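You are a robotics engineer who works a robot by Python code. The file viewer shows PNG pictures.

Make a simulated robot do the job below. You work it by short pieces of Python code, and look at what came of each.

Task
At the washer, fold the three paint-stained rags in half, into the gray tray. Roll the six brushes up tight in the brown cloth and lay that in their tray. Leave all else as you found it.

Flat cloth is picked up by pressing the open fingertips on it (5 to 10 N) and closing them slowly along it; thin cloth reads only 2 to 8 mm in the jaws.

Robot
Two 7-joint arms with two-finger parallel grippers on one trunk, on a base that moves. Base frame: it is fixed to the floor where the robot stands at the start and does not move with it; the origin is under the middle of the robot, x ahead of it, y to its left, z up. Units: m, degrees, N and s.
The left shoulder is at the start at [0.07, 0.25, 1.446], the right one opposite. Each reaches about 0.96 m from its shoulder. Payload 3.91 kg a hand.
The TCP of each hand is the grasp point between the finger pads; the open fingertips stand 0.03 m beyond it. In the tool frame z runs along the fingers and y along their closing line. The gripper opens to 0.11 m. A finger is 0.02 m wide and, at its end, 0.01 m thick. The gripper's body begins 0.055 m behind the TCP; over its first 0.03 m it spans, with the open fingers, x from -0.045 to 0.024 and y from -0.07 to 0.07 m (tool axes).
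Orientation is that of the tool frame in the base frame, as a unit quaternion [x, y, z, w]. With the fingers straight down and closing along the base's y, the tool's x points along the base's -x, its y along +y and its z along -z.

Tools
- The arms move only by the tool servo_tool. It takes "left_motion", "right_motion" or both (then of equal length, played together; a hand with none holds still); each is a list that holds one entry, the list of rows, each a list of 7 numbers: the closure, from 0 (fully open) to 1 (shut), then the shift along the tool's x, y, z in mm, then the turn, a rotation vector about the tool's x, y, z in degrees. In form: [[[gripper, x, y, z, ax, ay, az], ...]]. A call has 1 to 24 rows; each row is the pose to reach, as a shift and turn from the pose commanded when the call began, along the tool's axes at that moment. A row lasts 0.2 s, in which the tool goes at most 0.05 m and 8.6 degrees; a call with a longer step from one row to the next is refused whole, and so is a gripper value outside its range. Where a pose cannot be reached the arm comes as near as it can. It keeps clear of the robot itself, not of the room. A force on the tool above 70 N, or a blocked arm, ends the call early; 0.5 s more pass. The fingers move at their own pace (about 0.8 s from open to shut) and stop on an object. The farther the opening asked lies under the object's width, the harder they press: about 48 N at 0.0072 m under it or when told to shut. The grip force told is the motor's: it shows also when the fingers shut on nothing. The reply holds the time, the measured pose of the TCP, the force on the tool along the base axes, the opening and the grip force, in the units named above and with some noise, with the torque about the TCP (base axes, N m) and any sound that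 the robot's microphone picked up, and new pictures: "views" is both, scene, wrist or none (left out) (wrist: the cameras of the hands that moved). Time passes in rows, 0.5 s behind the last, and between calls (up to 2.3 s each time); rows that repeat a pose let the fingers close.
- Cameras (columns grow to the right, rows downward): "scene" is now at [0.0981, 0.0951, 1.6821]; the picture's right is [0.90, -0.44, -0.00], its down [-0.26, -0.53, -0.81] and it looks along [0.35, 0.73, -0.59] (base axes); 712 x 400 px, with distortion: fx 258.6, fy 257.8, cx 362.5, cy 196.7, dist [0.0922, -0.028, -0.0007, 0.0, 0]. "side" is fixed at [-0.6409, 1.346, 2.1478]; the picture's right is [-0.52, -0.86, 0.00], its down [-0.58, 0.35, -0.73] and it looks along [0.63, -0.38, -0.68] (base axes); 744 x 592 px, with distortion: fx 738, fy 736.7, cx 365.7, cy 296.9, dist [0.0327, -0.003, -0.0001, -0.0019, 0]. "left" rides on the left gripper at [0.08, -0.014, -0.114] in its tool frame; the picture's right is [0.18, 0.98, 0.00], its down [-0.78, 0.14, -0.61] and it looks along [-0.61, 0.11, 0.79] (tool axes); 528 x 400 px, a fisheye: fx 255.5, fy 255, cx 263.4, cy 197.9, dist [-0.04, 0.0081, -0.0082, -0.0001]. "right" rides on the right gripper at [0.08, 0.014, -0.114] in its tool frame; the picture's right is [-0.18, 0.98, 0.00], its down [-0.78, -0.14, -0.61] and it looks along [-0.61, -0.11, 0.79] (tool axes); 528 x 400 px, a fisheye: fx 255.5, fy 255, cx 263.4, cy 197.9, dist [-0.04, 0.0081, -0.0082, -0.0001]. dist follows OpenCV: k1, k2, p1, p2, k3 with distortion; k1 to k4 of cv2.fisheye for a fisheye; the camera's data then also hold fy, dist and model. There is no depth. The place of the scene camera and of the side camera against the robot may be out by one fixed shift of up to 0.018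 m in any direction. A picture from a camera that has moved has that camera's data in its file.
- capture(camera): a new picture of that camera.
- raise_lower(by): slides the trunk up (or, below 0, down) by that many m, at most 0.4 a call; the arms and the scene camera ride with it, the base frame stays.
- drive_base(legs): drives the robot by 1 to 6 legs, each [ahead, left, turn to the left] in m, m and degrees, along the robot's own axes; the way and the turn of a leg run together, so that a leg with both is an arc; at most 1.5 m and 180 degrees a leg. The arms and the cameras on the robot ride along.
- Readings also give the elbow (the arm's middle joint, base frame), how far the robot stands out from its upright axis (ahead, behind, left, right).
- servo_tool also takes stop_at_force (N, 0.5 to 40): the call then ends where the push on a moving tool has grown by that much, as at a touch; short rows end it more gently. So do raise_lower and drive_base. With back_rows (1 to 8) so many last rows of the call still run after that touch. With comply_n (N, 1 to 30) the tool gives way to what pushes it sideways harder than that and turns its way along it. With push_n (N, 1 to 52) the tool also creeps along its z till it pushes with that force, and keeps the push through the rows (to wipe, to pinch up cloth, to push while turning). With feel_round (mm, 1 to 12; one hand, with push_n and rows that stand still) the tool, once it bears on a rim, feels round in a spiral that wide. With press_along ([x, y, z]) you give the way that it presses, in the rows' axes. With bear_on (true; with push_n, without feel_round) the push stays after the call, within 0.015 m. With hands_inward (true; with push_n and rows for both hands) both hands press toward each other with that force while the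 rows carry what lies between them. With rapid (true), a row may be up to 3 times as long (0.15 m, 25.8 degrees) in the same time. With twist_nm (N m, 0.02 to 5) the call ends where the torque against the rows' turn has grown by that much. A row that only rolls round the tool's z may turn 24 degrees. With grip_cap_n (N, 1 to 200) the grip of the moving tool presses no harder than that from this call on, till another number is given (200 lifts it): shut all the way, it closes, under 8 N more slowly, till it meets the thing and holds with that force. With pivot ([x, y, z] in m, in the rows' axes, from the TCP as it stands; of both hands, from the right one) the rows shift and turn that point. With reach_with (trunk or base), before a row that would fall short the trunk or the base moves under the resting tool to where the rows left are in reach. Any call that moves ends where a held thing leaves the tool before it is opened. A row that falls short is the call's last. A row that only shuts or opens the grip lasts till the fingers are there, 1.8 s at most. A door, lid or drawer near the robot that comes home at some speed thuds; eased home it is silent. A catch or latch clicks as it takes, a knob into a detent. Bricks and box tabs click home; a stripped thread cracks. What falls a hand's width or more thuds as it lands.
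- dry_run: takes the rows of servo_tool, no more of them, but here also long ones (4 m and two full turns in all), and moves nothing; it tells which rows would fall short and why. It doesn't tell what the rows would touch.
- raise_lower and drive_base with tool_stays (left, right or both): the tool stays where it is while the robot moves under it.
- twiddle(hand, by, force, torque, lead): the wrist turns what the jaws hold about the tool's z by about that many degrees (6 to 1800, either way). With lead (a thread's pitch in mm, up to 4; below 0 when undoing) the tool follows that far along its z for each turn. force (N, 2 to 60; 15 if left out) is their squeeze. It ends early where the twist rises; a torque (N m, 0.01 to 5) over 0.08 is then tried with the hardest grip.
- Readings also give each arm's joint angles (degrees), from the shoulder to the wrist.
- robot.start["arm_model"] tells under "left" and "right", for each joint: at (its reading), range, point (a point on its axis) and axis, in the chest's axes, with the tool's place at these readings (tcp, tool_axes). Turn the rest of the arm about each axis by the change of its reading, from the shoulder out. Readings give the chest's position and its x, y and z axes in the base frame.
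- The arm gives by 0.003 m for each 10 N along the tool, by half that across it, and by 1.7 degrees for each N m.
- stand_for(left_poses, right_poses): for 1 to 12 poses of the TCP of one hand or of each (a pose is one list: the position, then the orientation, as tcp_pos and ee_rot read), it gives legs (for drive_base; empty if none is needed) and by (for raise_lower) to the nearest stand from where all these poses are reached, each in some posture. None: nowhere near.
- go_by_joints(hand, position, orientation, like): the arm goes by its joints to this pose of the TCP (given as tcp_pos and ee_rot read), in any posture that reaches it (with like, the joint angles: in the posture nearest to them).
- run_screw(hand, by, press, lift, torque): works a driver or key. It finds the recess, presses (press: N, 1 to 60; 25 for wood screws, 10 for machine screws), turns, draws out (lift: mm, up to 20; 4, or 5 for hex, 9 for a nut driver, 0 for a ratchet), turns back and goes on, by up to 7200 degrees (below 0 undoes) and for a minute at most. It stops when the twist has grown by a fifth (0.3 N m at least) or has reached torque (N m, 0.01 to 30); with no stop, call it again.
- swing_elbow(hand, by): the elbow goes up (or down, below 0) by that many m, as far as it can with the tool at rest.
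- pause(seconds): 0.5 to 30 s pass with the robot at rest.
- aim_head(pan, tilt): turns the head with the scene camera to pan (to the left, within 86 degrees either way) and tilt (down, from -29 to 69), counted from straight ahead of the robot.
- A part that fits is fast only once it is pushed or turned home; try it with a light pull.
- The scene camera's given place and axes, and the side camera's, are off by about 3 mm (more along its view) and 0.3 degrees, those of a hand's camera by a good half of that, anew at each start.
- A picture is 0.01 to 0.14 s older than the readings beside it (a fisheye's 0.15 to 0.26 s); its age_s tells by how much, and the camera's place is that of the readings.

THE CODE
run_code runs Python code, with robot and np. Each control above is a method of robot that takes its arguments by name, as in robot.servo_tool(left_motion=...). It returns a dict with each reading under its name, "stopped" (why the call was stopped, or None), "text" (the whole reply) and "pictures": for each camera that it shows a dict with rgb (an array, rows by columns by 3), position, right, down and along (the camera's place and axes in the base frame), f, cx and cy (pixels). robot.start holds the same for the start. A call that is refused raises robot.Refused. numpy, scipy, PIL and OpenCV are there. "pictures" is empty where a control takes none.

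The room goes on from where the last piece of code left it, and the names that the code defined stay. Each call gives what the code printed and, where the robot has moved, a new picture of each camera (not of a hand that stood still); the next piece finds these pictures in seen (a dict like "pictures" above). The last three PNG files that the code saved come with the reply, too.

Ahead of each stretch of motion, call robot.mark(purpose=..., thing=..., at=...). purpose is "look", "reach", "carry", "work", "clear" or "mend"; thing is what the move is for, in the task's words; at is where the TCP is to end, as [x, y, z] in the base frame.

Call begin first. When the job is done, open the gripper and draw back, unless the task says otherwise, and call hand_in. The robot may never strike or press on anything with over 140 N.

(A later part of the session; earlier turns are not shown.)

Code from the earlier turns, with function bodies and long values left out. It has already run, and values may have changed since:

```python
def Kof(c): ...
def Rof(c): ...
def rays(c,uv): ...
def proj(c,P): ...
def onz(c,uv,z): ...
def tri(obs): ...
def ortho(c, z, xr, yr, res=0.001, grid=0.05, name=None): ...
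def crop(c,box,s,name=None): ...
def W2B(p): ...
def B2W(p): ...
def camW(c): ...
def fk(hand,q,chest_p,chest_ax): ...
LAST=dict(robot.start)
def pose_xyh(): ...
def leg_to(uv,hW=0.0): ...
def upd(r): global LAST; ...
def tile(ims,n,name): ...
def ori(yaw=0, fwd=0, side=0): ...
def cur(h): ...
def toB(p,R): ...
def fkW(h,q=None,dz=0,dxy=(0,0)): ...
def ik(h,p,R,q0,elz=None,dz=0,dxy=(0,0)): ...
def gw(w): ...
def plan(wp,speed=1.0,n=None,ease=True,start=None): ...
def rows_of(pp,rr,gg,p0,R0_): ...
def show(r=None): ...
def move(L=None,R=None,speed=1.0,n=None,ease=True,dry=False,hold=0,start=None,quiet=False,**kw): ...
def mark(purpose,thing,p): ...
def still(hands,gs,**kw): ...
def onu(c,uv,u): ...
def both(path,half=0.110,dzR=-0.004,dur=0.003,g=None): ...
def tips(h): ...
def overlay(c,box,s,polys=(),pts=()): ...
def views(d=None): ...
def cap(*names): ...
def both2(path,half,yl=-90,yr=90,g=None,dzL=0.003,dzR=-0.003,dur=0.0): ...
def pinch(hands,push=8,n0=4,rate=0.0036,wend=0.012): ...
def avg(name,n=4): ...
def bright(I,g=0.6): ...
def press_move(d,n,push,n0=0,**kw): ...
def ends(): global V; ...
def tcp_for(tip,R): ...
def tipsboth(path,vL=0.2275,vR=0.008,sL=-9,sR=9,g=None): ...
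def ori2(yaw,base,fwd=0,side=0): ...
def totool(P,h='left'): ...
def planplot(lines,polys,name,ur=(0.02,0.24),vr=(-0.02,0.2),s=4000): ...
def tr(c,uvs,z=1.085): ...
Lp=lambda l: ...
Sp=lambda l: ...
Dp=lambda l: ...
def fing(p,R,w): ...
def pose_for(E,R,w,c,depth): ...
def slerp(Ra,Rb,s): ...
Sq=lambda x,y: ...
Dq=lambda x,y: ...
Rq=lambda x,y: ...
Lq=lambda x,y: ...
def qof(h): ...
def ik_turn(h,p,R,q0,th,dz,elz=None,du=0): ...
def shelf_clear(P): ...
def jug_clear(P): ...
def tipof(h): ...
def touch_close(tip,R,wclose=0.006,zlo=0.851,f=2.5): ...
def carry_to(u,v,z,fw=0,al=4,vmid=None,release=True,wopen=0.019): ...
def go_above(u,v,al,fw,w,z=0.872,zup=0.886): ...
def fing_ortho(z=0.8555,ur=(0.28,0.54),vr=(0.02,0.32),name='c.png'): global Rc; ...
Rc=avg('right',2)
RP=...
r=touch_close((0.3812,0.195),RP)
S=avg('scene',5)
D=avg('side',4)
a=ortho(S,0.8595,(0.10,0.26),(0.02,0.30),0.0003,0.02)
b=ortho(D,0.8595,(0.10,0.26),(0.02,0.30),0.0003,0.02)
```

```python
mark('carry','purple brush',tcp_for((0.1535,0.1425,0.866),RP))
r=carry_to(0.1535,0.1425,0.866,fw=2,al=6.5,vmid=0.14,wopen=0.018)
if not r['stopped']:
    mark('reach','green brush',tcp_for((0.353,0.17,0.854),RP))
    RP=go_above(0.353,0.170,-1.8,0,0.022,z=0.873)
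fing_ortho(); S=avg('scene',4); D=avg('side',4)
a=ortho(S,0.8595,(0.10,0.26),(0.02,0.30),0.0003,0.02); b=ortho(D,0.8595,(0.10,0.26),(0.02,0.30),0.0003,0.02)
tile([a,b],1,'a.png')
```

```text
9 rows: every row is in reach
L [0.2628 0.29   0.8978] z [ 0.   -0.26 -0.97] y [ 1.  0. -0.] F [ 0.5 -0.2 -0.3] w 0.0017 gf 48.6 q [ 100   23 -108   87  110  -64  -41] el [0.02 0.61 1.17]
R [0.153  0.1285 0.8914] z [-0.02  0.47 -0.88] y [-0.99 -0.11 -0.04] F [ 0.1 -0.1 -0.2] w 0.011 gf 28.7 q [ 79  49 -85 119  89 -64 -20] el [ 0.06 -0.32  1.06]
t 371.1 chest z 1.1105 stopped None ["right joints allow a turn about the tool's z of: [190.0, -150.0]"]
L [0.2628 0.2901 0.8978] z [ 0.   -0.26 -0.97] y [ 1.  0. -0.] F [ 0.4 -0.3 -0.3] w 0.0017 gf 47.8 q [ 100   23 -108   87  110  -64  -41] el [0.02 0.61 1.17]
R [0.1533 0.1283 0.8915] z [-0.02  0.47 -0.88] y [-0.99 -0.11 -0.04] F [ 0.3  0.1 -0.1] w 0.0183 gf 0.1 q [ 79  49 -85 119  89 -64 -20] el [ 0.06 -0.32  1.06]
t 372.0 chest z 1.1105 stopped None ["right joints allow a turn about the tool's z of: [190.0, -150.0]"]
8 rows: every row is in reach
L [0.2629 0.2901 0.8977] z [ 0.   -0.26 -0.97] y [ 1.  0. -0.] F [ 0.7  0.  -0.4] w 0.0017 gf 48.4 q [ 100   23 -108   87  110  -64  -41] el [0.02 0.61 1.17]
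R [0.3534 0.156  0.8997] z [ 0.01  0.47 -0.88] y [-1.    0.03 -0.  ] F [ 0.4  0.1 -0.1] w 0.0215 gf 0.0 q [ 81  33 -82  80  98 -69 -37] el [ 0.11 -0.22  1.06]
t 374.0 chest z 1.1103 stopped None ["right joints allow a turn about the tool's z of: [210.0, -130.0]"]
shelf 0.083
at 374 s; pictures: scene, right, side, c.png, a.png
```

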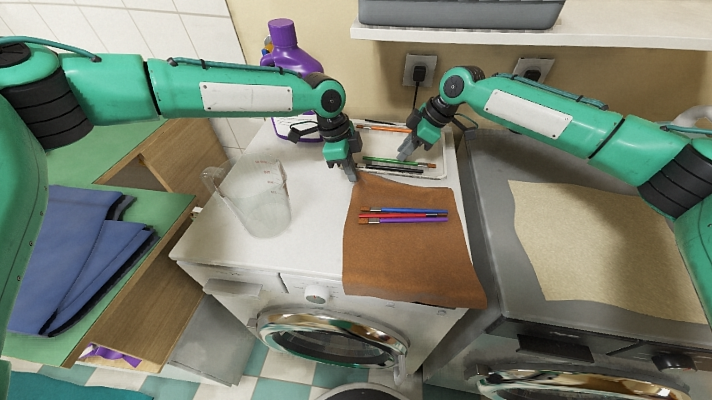

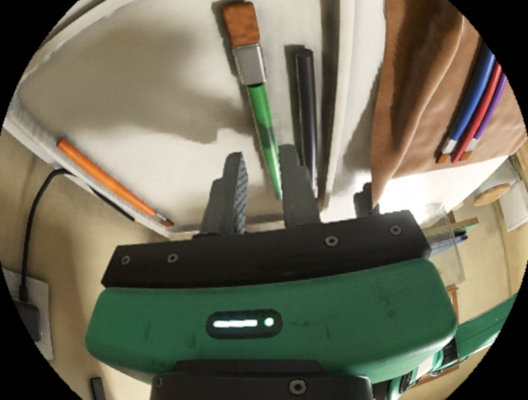

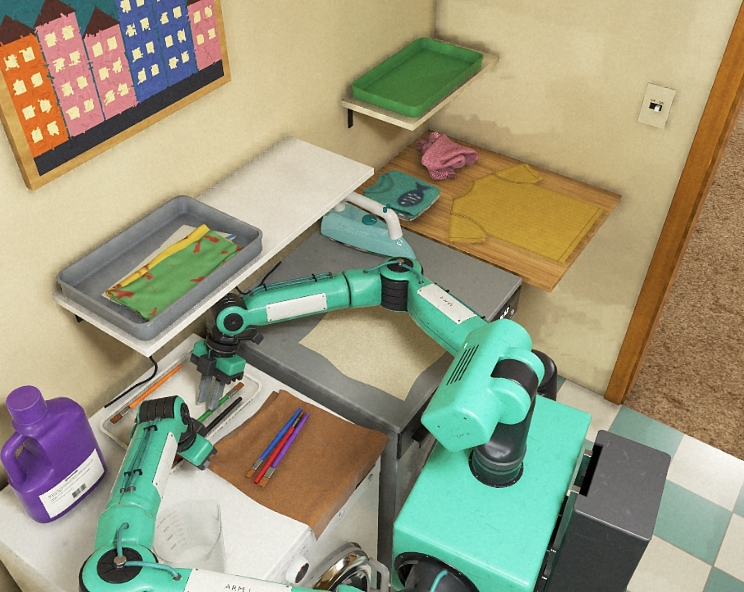

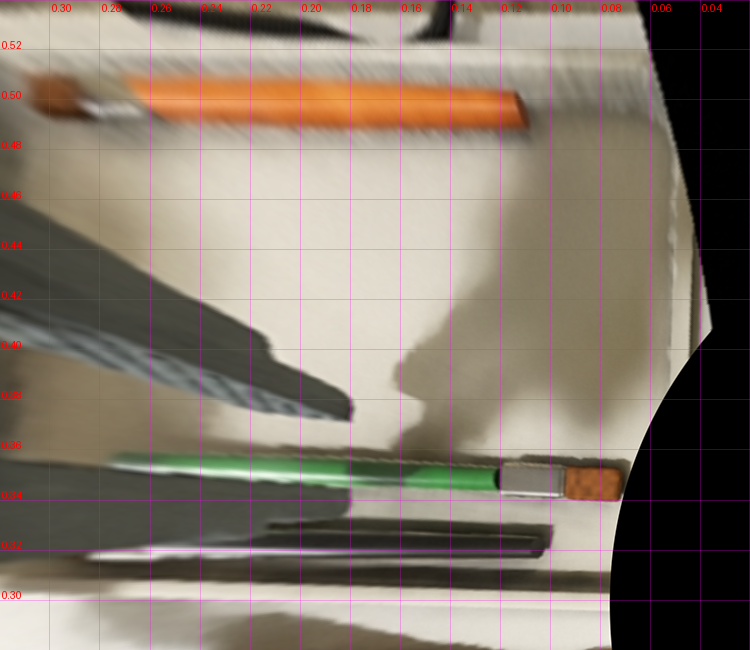

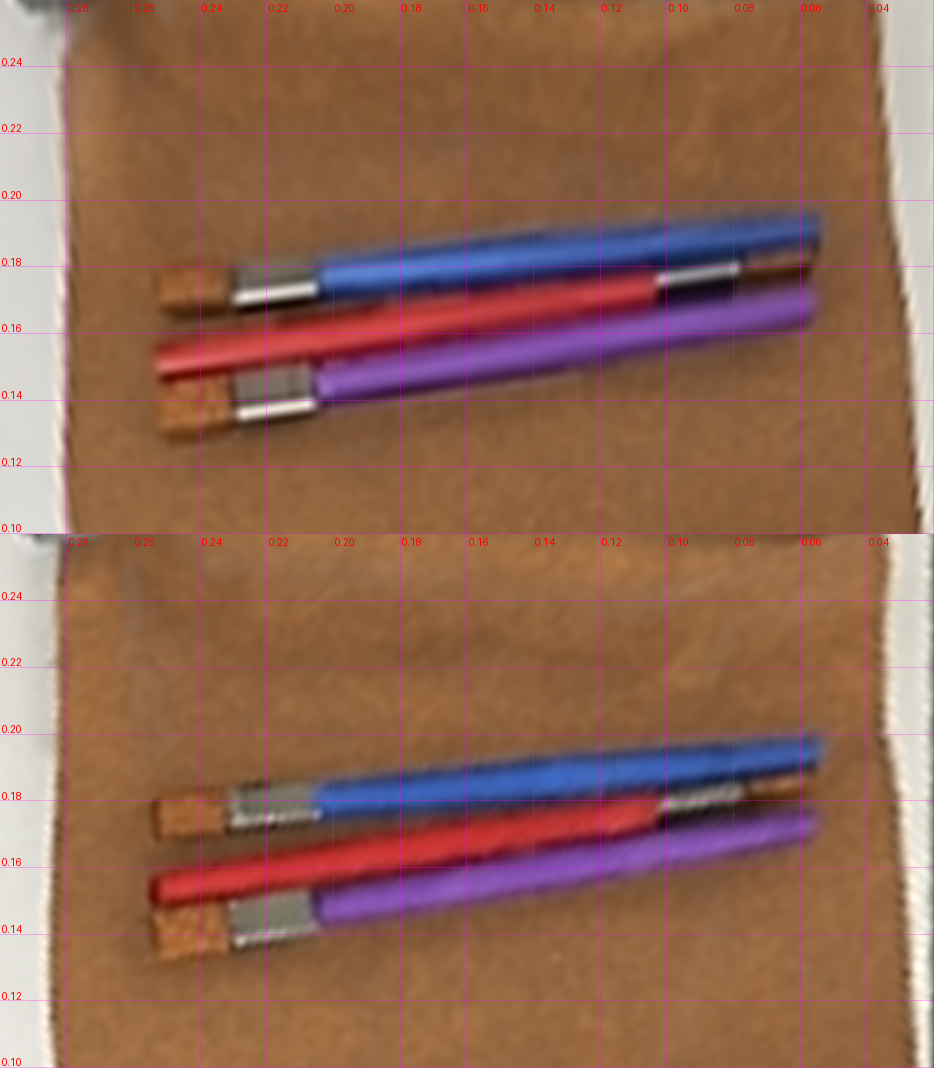

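```python
r=touch_close((0.3505,0.170),RP)
wR=LAST['right_grip_width']
if 0.009<wR<0.0135:
    mark('carry','green brush',tcp_for((0.161,0.150,0.8675),RP))
    r=carry_to(0.161,0.150,0.8675,fw=0,al=8.3,vmid=0.15,wopen=0.018)
    Rc=avg('right',2); crop(Rc,(140,0,400,260),3,'b.png')
    if not r['stopped']:
        mark('reach','black brush',tcp_for((0.326,0.18,0.854),RP))
        RP=go_above(0.3265,0.180,0,-4,0.022,z=0.880,zup=0.892)
fing_ortho(ur=(0.26,0.42)); S=avg('scene',4); D=avg('side',4)
a=ortho(S,0.8645,(0.10,0.26),(0.02,0.30),0.0003,0.02); b=ortho(D,0.8645,(0.10,0.26),(0.02,0.30),0.0003,0.02)
tile([a,b],1,'a.png')
```

```text
L [0.2628 0.2903 0.8977] z [-0.   -0.26 -0.97] y [ 1.  0. -0.] F [ 0.6  0.1 -0.5] w 0.0017 gf 48.4 q [ 100   23 -108   87  110  -64  -41] el [0.02 0.61 1.17]
R [0.352  0.1565 0.8927] z [ 0.02  0.47 -0.88] y [-1.    0.03 -0.  ] F [0.2 0.2 0.6] w 0.0215 gf 0.1 q [ 81  33 -82  80  98 -68 -36] el [ 0.11 -0.22  1.06]
t 375.2 chest z 1.1103 stopped stopped in row 3 (right hand): the force on the tool changed by as much as was asked; the commanded pose now lies on the row's line, as far along as the tool got ["right joints allow a turn about the tool's z of: [210.0, -130.0]", "stopped in row 3 (right hand): the force on the tool changed by as much as was asked; the commanded pose now lies on the row's line, as far along as the tool got"]
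touch tip [0.3525 0.1706 0.8662] stopped
L [0.2628 0.2903 0.8978] z [ 0.   -0.26 -0.97] y [ 1.  0. -0.] F [ 0.6  0.1 -0.4] w 0.0017 gf 48.5 q [ 100   23 -108   87  110  -64  -41] el [0.02 0.61 1.17]
R [0.352  0.1566 0.8927] z [ 0.02  0.47 -0.88] y [-1.    0.03  0.  ] F [0.2 0.1 0.3] w 0.0052 gf 0.1 q [ 81  33 -82  80  98 -68 -37] el [ 0.11 -0.22  1.06]
t 376.1 chest z 1.1103 stopped None ["right joints allow a turn about the tool's z of: [210.0, -130.0]"]
at 376 s; pictures: scene, right, side, c.png, a.png
```

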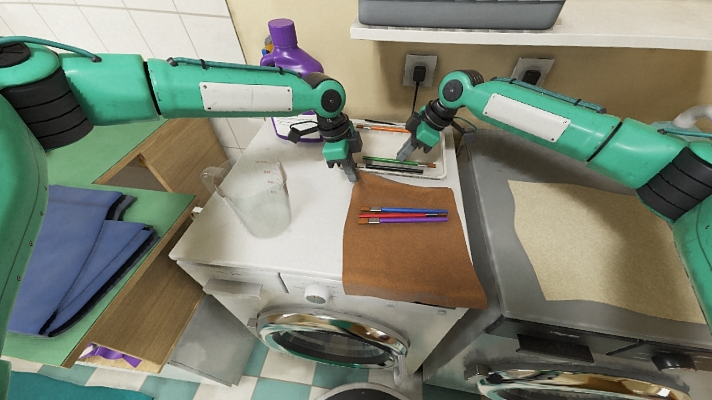

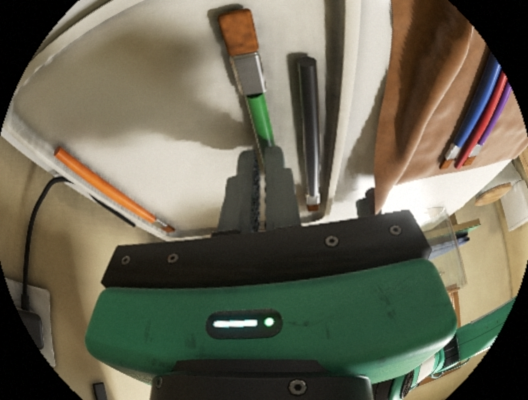

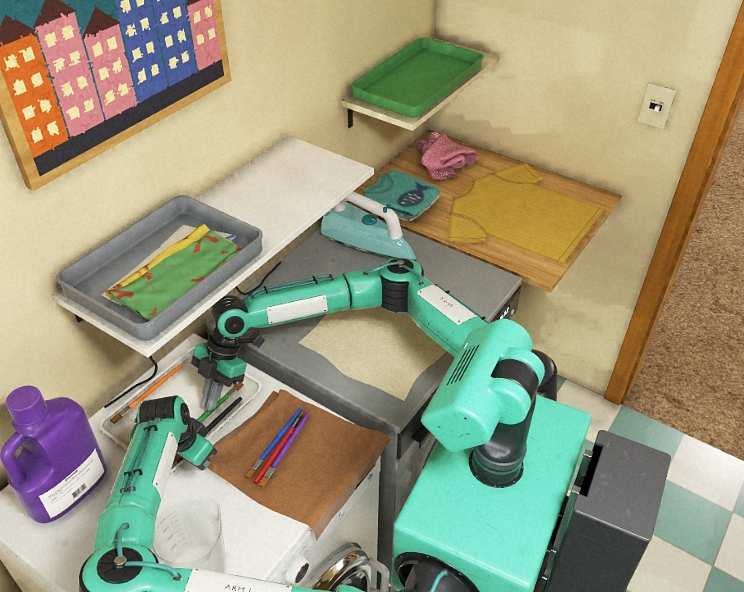

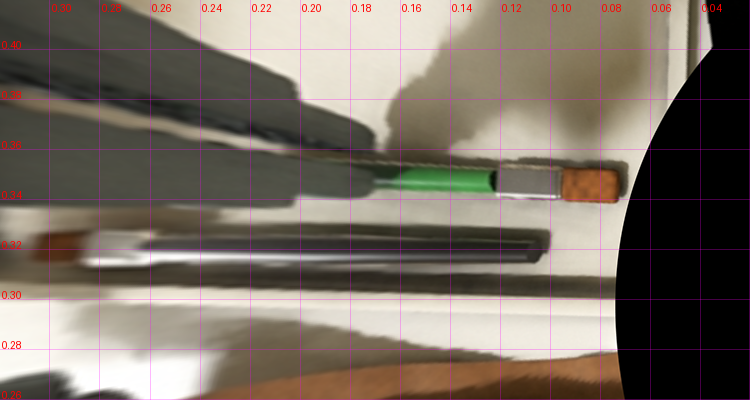

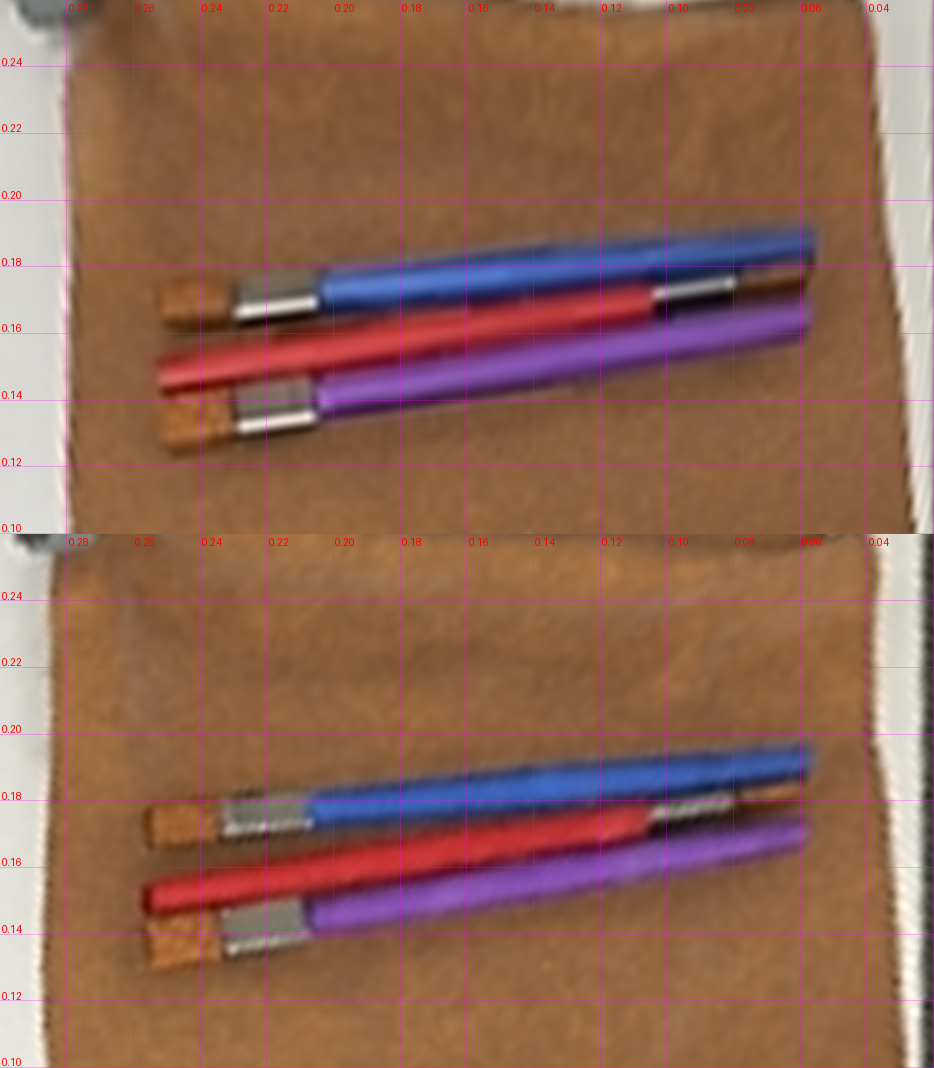

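```python
def touch_close(tip,R,wclose=0.006,zlo=0.851,f=2.5,zok=0.858):
    r=move(R=[(tcp_for((tip[0],tip[1],zlo),R),R,None)],n=5,ease=False,stop_at_force=f,quiet=True)
    t=tipof('right'); print('touch tip',t.round(4),'stopped' if r['stopped'] else 'no touch')
    if t[2]<zok: r=still(['right'],[gw(0.014),gw(wclose),gw(wclose),gw(wclose)]); return 0.009<LAST['right_grip_width']<0.0135
    return False
mark('mend','green brush',tcp_for((0.348,0.170,0.854),RP))
r=move(R=[(tcp_for((0.348,0.170,0.8685),RP),RP,gw(0.023))],n=2,hold=1,quiet=True)
ok=touch_close((0.348,0.170),RP)
if ok:
    mark('carry','green brush',tcp_for((0.160,0.150,0.8675),RP))
    r=carry_to(0.160,0.150,0.8675,fw=0,al=8.3,vmid=0.15,wopen=0.018)
    Rc=avg('right',2); crop(Rc,(140,0,400,260),3,'b.png')
    if not r['stopped']:
        mark('reach','black brush',tcp_for((0.324,0.18,0.854),RP))
        RP=go_above(0.324,0.180,0,-4,0.022,z=0.880,zup=0.892)
fing_ortho(ur=(0.26,0.42)); S=avg('scene',4); D=avg('side',4)
a=ortho(S,0.8645,(0.10,0.26),(0.02,0.30),0.0003,0.02); b=ortho(D,0.8645,(0.10,0.26),(0.02,0.30),0.0003,0.02)
tile([a,b],1,'a.png')
```

```text
L [0.2628 0.2902 0.8977] z [-0.   -0.26 -0.97] y [ 1.  0. -0.] F [ 0.6  0.2 -0.5] w 0.0017 gf 48.7 q [ 100   23 -108   87  110  -64  -41] el [0.02 0.61 1.17]
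R [0.3479 0.1562 0.8807] z [ 0.01  0.47 -0.88] y [-1.    0.03  0.  ] F [0.3 0.1 0.6] w 0.0232 gf 0.1 q [ 80  33 -82  81  97 -68 -36] el [ 0.11 -0.23  1.05]
t 378.5 chest z 1.1102 stopped stopped in row 5 (right hand): the force on the tool changed by as much as was asked; the commanded pose now lies on the row's line, as far along as the tool got ["right joints allow a turn about the tool's z of: [210.0, -130.0]", "stopped in row 5 (right hand): the force on the tool changed by as much as was asked; the commanded pose now lies on the row's line, as far along as the tool got"]
touch tip [0.3483 0.1703 0.8542] stopped
L [0.2628 0.2903 0.8978] z [ 0.   -0.26 -0.97] y [ 1.  0. -0.] F [ 0.7  0.1 -0.6] w 0.0017 gf 48.2 q [ 100   23 -108   87  110  -64  -41] el [0.02 0.61 1.17]
R [0.3478 0.1564 0.8809] z [ 0.02  0.47 -0.89] y [-1.    0.03 -0.  ] F [0.4 0.2 0.5] w 0.011 gf 28.6 q [ 80  33 -82  81  97 -68 -36] el [ 0.11 -0.22  1.05]
t 379.9 chest z 1.1103 stopped None ["right joints allow a turn about the tool's z of: [210.0, -130.0]"]
7 rows: every row is in reach
L [0.2629 0.29   0.8977] z [ 0.   -0.26 -0.97] y [ 1.  0. -0.] F [ 0.7 -0.1 -0.4] w 0.0017 gf 47.7 q [ 100   23 -108   87  110  -64  -41] el [0.02 0.61 1.17]
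R [0.1617 0.1348 0.8935] z [-0.07  0.47 -0.88] y [-0.99 -0.15  0.  ] F [ 0.3 -0.  -0.1] w 0.011 gf 28.4 q [ 78  47 -83 116  93 -66 -24] el [ 0.06 -0.31  1.05]
t 382.1 chest z 1.1108 stopped None ["right joints allow a turn about the tool's z of: [190.0, -140.0]"]
L [0.2628 0.2901 0.8978] z [ 0.   -0.26 -0.97] y [ 1.  0. -0.] F [ 0.5 -0.  -0.5] w 0.0017 gf 48.4 q [ 100   23 -108   87  110  -64  -41] el [0.02 0.61 1.17]
R [0.1617 0.1347 0.8938] z [-0.07  0.47 -0.88] y [-0.99 -0.15  0.  ] F [0.4 0.1 0.1] w 0.018 gf 0.1 q [ 78  47 -83 116  93 -66 -24] el [ 0.06 -0.31  1.05]
t 383.1 chest z 1.1108 stopped None ["right joints allow a turn about the tool's z of: [190.0, -140.0]"]
7 rows: every row is in reach
L [0.2629 0.2901 0.8978] z [ 0.   -0.26 -0.97] y [ 1.  0. -0.] F [ 0.5 -0.4 -0.4] w 0.0017 gf 48.1 q [ 100   23 -108   87  110  -64  -41] el [0.02 0.61 1.17]
R [0.3265 0.1658 0.9074] z [-0.06  0.47 -0.88] y [-1.    0.01  0.07] F [0.2 0.  0.1] w 0.0209 gf 0.0 q [ 81  32 -81  82 100 -72 -34] el [ 0.11 -0.22  1.06]
t 384.9 chest z 1.1106 stopped None ["right joints allow a turn about the tool's z of: [210.0, -130.0]"]
shelf 0.076
at 385 s; pictures: scene, right, side, b.png, c.png, a.png
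```

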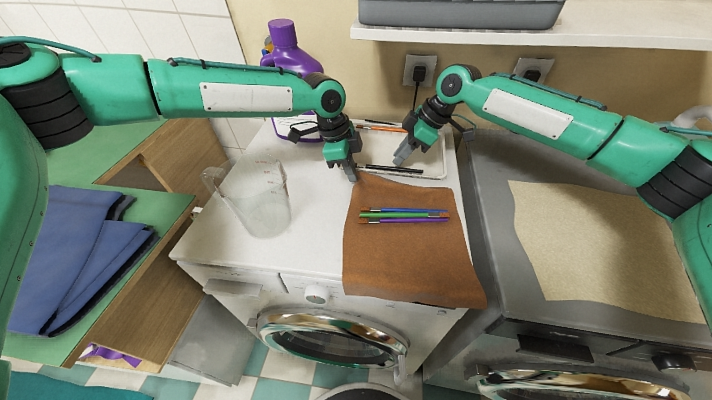

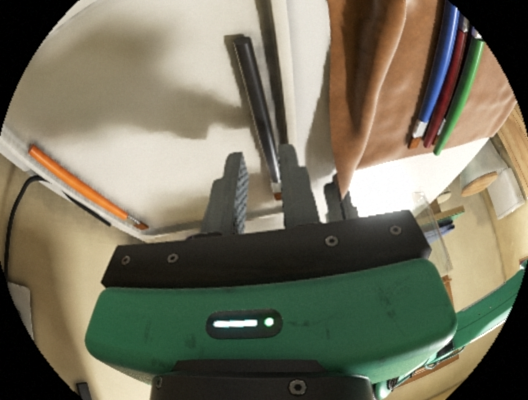

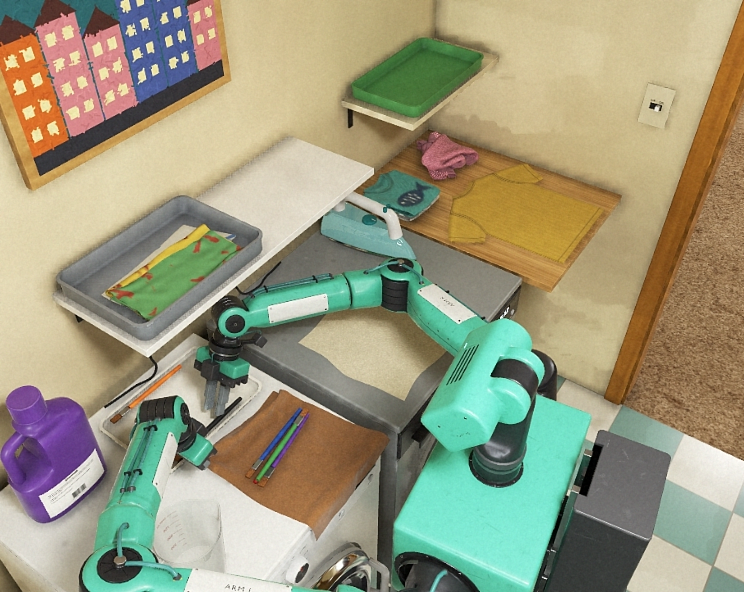

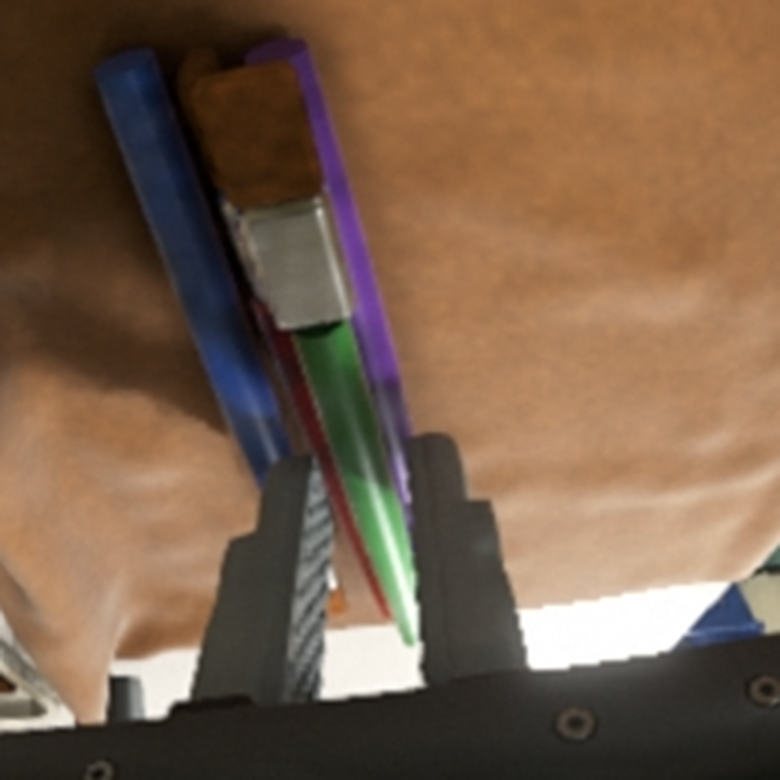

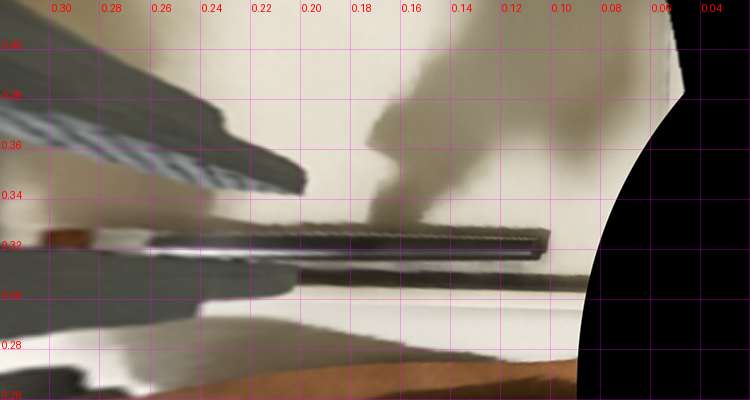

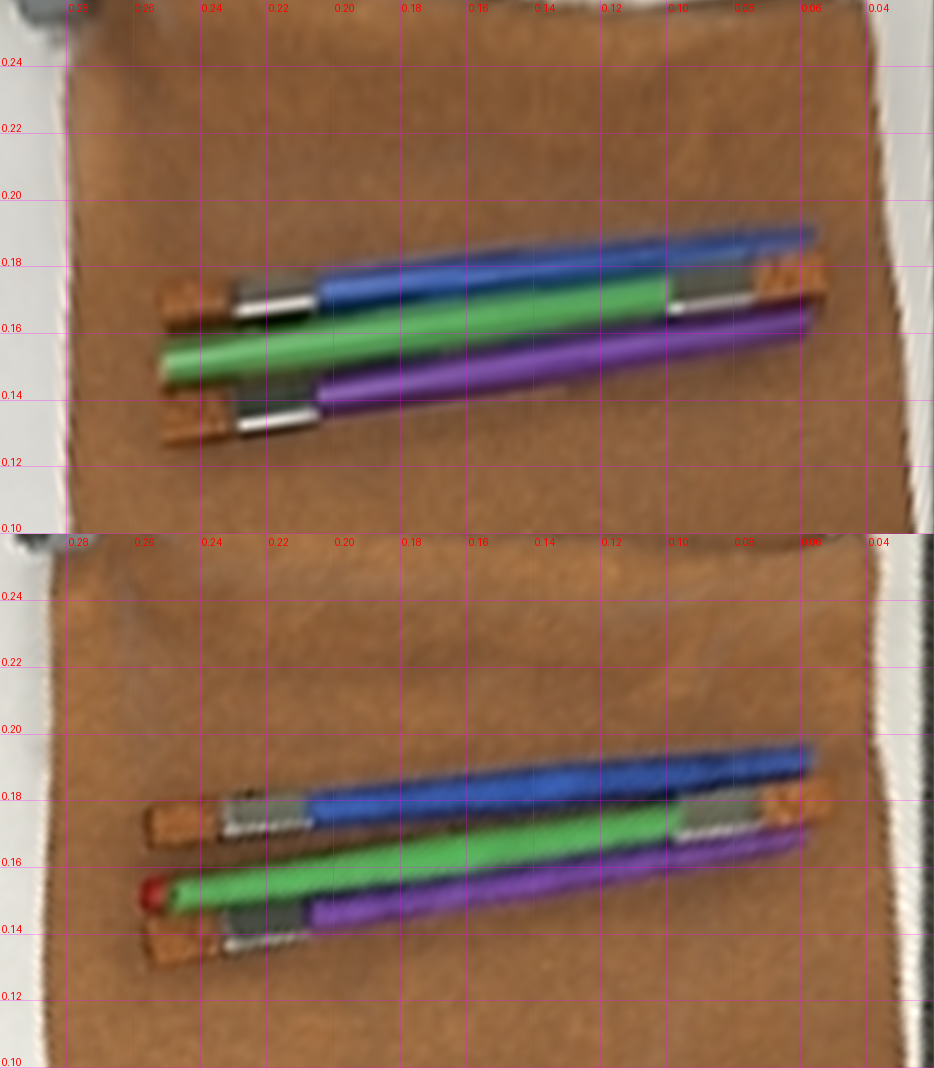

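```python
R=RP
r=move(R=[(tcp_for((0.3266,0.182,0.8715),R),R,None),(tcp_for((0.3248,0.182,0.861),R),R,None),(tcp_for((0.3245,0.182,0.852),R),R,None)],n=7,ease=False,stop_at_force=3.0)
t=tipof('right'); print(t)
fing_ortho(ur=(0.26,0.42)); crop(Rc,(180,0,360,240),4,'b.png')
```

```text
L [0.2628 0.2903 0.8976] z [-0.   -0.26 -0.97] y [ 1.  0. -0.] F [ 0.3 -0.3 -0.1] w 0.0017 gf 47.6 q [ 100   23 -108   87  110  -64  -41] el [0.02 0.61 1.17]
R [0.3268 0.1683 0.8921] z [-0.06  0.47 -0.88] y [-1.   -0.    0.07] F [0.3 0.3 0.6] w 0.0209 gf 0.0 q [ 80  32 -81  82 100 -71 -36] el [ 0.11 -0.22  1.05]
t 386.5 chest z 1.1105 stopped stopped in row 6 (right hand): the force on the tool changed by as much as was asked; the commanded pose now lies on the row's line, as far along as the tool got ["right joints allow a turn about the tool's z of: [210.0, -130.0]", "stopped in row 6 (right hand): the force on the tool changed by as much as was asked; the commanded pose now lies on the row's line, as far along as the tool got"]
[0.3249 0.1824 0.8657]
at 387 s; pictures: scene, right, side, c.png, b.png
```

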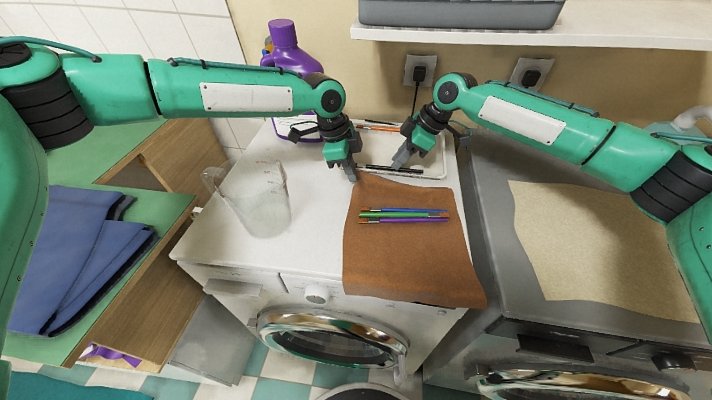

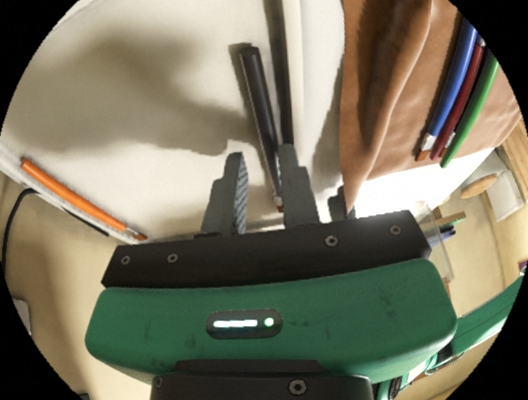

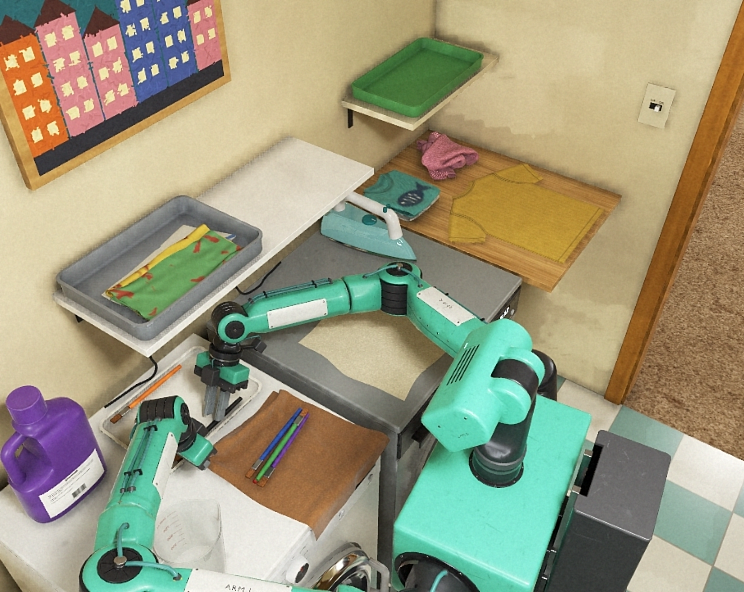

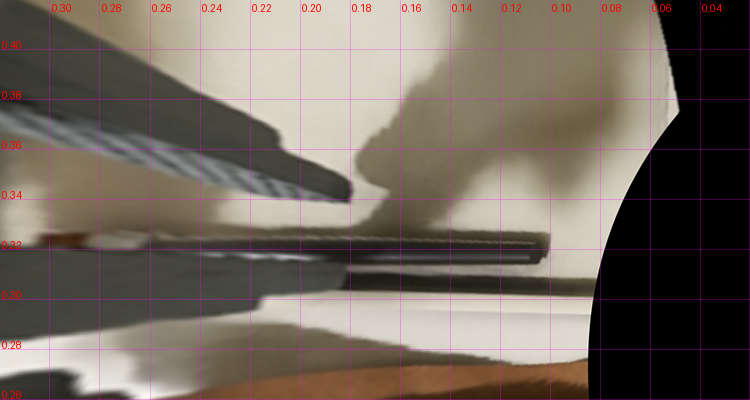

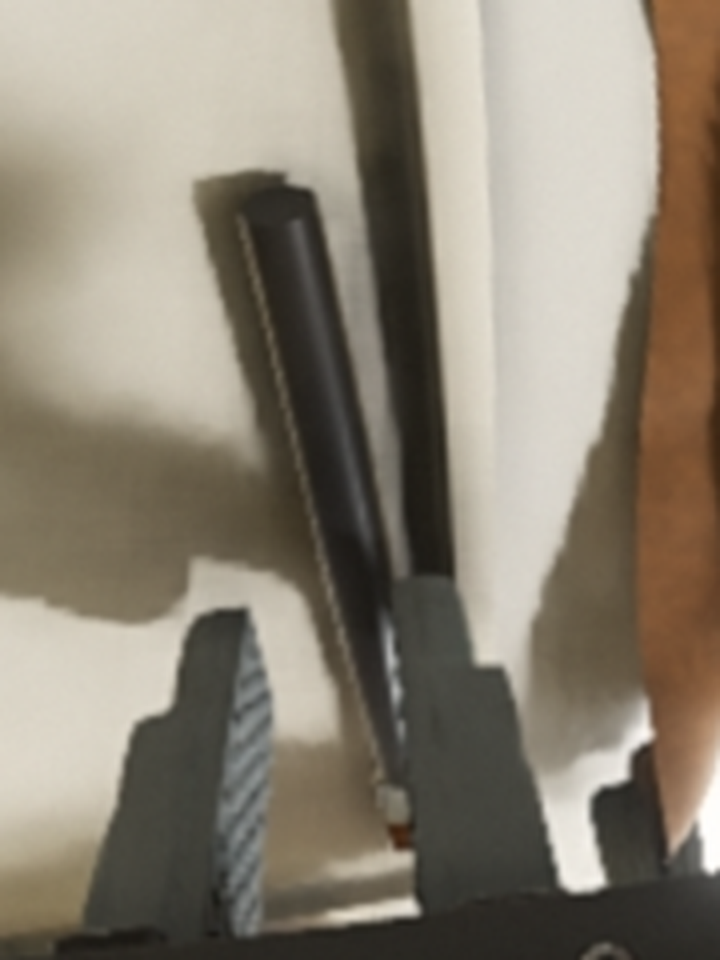

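```python
mark('work','black brush',cur('right')[0]+np.array([0.014,0,0]))
dn=cur('right')[1].inv().apply([0,0,-1])
r=press_move({'right':np.array([0.014,0,-0.002])},5,2.5,press_along=[float(x) for x in dn])
print(tipof('right'))
fing_ortho(ur=(0.26,0.42)); crop(Rc,(180,0,360,240),4,'b.png')
```

```text
L [0.2627 0.2903 0.8978] z [ 0.   -0.26 -0.97] y [ 1.  0. -0.] F [ 0.5 -0.4 -0.3] w 0.0017 gf 47.9 q [ 100   23 -108   87  110  -64  -41] el [0.02 0.61 1.17]
R [0.3396 0.1681 0.8919] z [-0.06  0.47 -0.88] y [-1.   -0.    0.07] F [-0.5  0.2  2.7] w 0.0209 gf 0.5 q [ 80  31 -80  78 100 -72 -38] el [ 0.12 -0.21  1.05]
t 388.0 chest z 1.1106 stopped None ["right joints allow a turn about the tool's z of: [210.0, -130.0]"]
[0.3377 0.1821 0.8655]
at 388 s; pictures: scene, right, side, c.png, b.png
```

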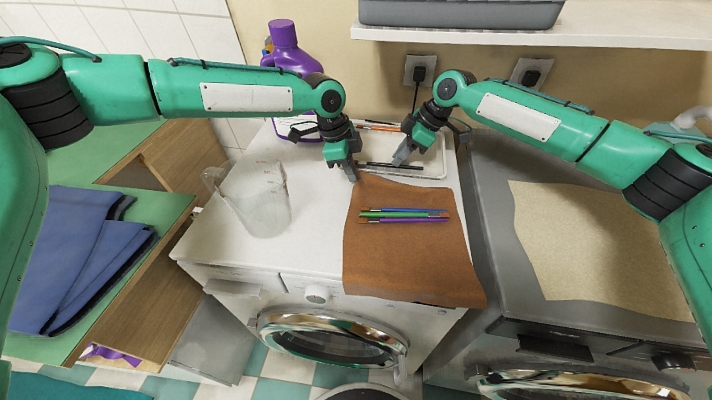

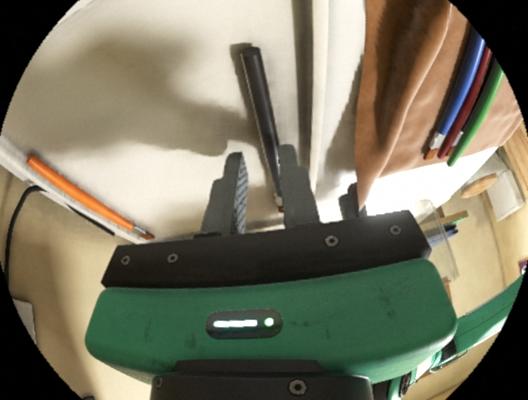

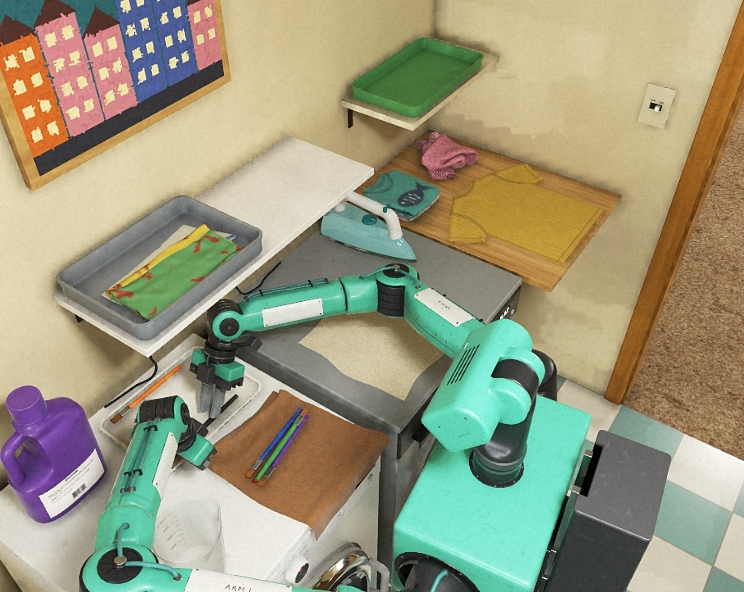

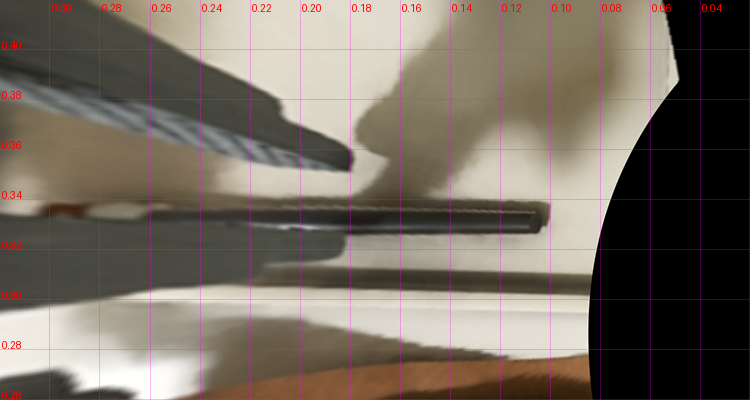

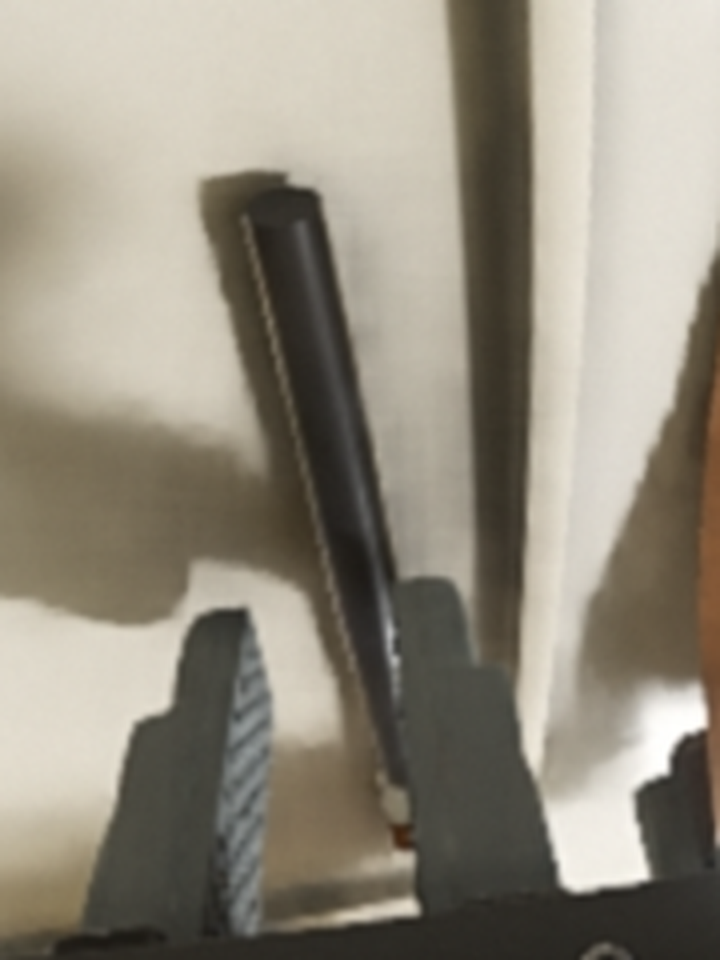

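```python
R=ori2(-0.5,90,-2,28)
mark('reach','black brush',tcp_for((0.3325,0.184,0.854),R))
r=move(R=[(tcp_for((0.3375,0.182,0.870),RP),RP,None),(tcp_for((0.3322,0.184,0.869),R),R,None)],n=3,hold=1,quiet=True)
ok=touch_close((0.3322,0.184),R)
if ok:
    # grip is 0.0225 right of the brush's middle
    mark('carry','black brush',tcp_for((0.179,0.1315,0.868),R))
    r=carry_to(0.1792,0.1315,0.868,fw=-2,al=6.3,vmid=0.135,release=False)
    Rc=avg('right',2); crop(Rc,(140,0,400,260),3,'b.png')
S=avg('scene',4); crop(S,(330,150,490,260),6,'a.png')
```

```text
L [0.2628 0.2902 0.8977] z [-0.   -0.26 -0.97] y [ 1.  0. -0.] F [ 0.7 -0.2 -0.5] w 0.0017 gf 48.9 q [ 100   23 -108   87  110  -64  -41] el [0.02 0.61 1.17]
R [0.3344 0.1698 0.8815] z [-0.03  0.47 -0.88] y [-1.    0.01  0.04] F [ 0.3 -0.   0.8] w 0.0209 gf 0.0 q [ 79  32 -81  81  97 -70 -35] el [ 0.11 -0.22  1.05]
t 390.6 chest z 1.1105 stopped stopped in row 5 (right hand): the force on the tool changed by as much as was asked; the commanded pose now lies on the row's line, as far along as the tool got ["right joints allow a turn about the tool's z of: [210.0, -130.0]", "stopped in row 5 (right hand): the force on the tool changed by as much as was asked; the commanded pose now lies on the row's line, as far along as the tool got"]
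touch tip [0.3335 0.1838 0.855 ] stopped
L [0.2629 0.2904 0.8978] z [ 0.   -0.26 -0.97] y [ 1.  0. -0.] F [ 0.6 -0.1 -0.6] w 0.0017 gf 48.5 q [ 100   23 -108   87  110  -64  -41] el [0.02 0.61 1.17]
R [0.3329 0.1701 0.8815] z [-0.02  0.47 -0.88] y [-1.    0.01  0.03] F [0.5 0.2 0.9] w 0.011 gf 28.8 q [ 79  32 -81  82  97 -69 -35] el [ 0.11 -0.22  1.05]
t 392.0 chest z 1.1106 stopped None ["right joints allow a turn about the tool's z of: [210.0, -130.0]"]
7 rows: every row is in reach
L [0.2631 0.2899 0.8976] z [-0.   -0.26 -0.97] y [ 1.  0. -0.] F [ 0.7  0.  -0.6] w 0.0017 gf 48.3 q [ 100   23 -108   87  110  -65  -41] el [0.02 0.61 1.17]
R [0.1823 0.1168 0.8936] z [-0.09  0.47 -0.88] y [-0.99 -0.11  0.04] F [ 0.2  0.  -0.4] w 0.011 gf 28.7 q [ 76  48 -80 112  96 -68 -27] el [ 0.06 -0.32  1.05]
t 394.1 chest z 1.1099 stopped None ["right joints allow a turn about the tool's z of: [200.0, -140.0]"]
at 394 s; pictures: scene, right, side, b.png, a.png
```

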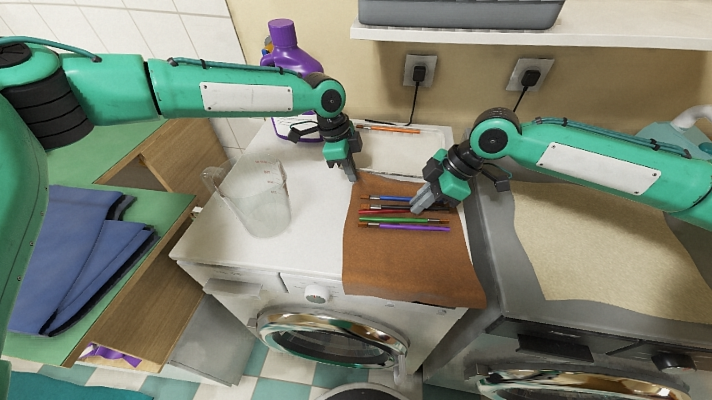

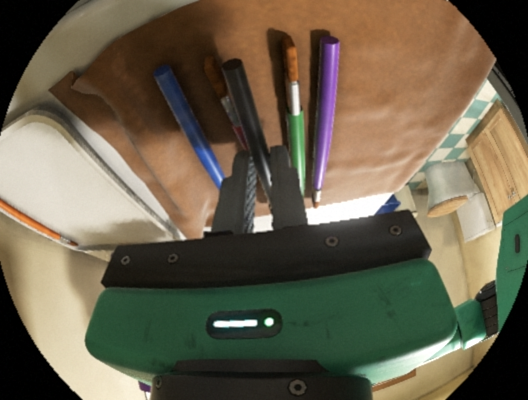

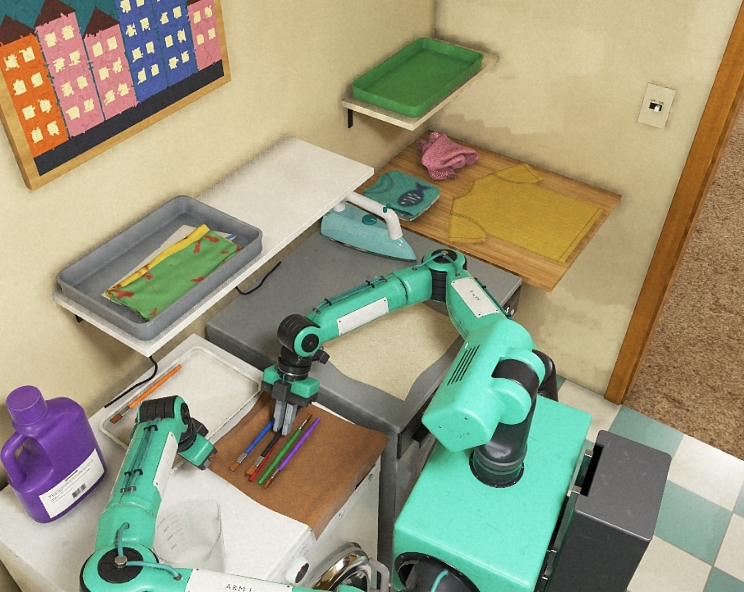

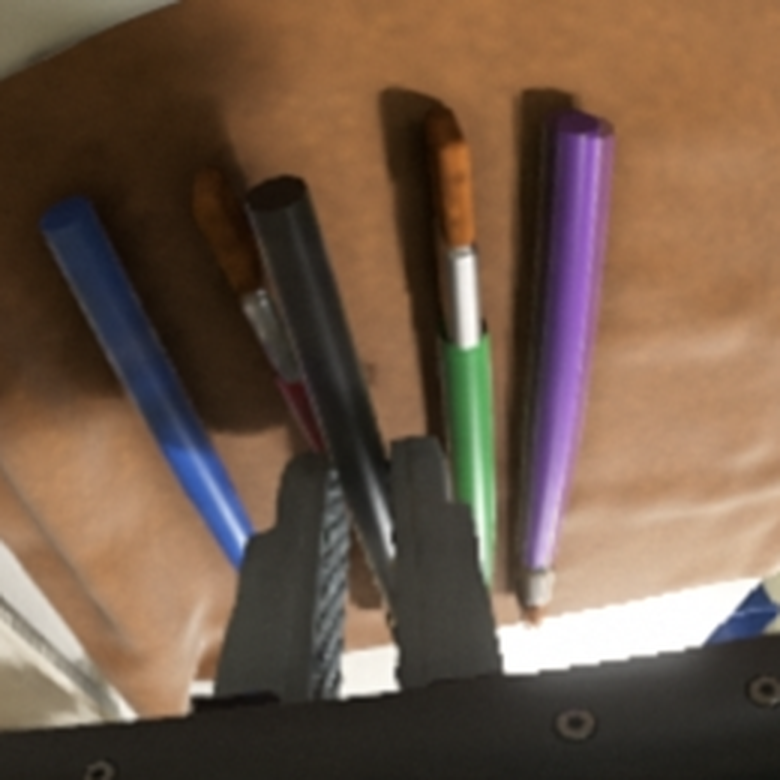

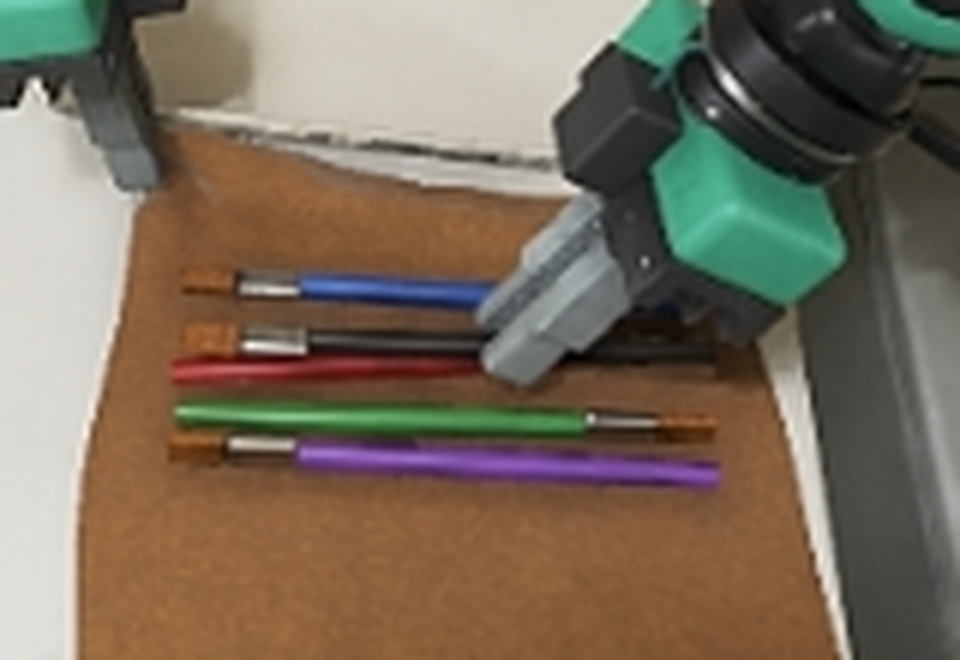

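```python
S=avg('scene',5); D=avg('side',4); Rc=avg('right',3)
a=ortho(S,0.8595,(0.10,0.28),(0.02,0.30),0.0003,0.02); b=ortho(D,0.8595,(0.10,0.28),(0.02,0.30),0.0003,0.02)
tile([a,b],1,'a.png'); ortho(Rc,0.856,(0.10,0.28),(0.02,0.30),0.0003,0.02,'b.png')
```

```text
at 394 s; pictures: a.png, b.png
```

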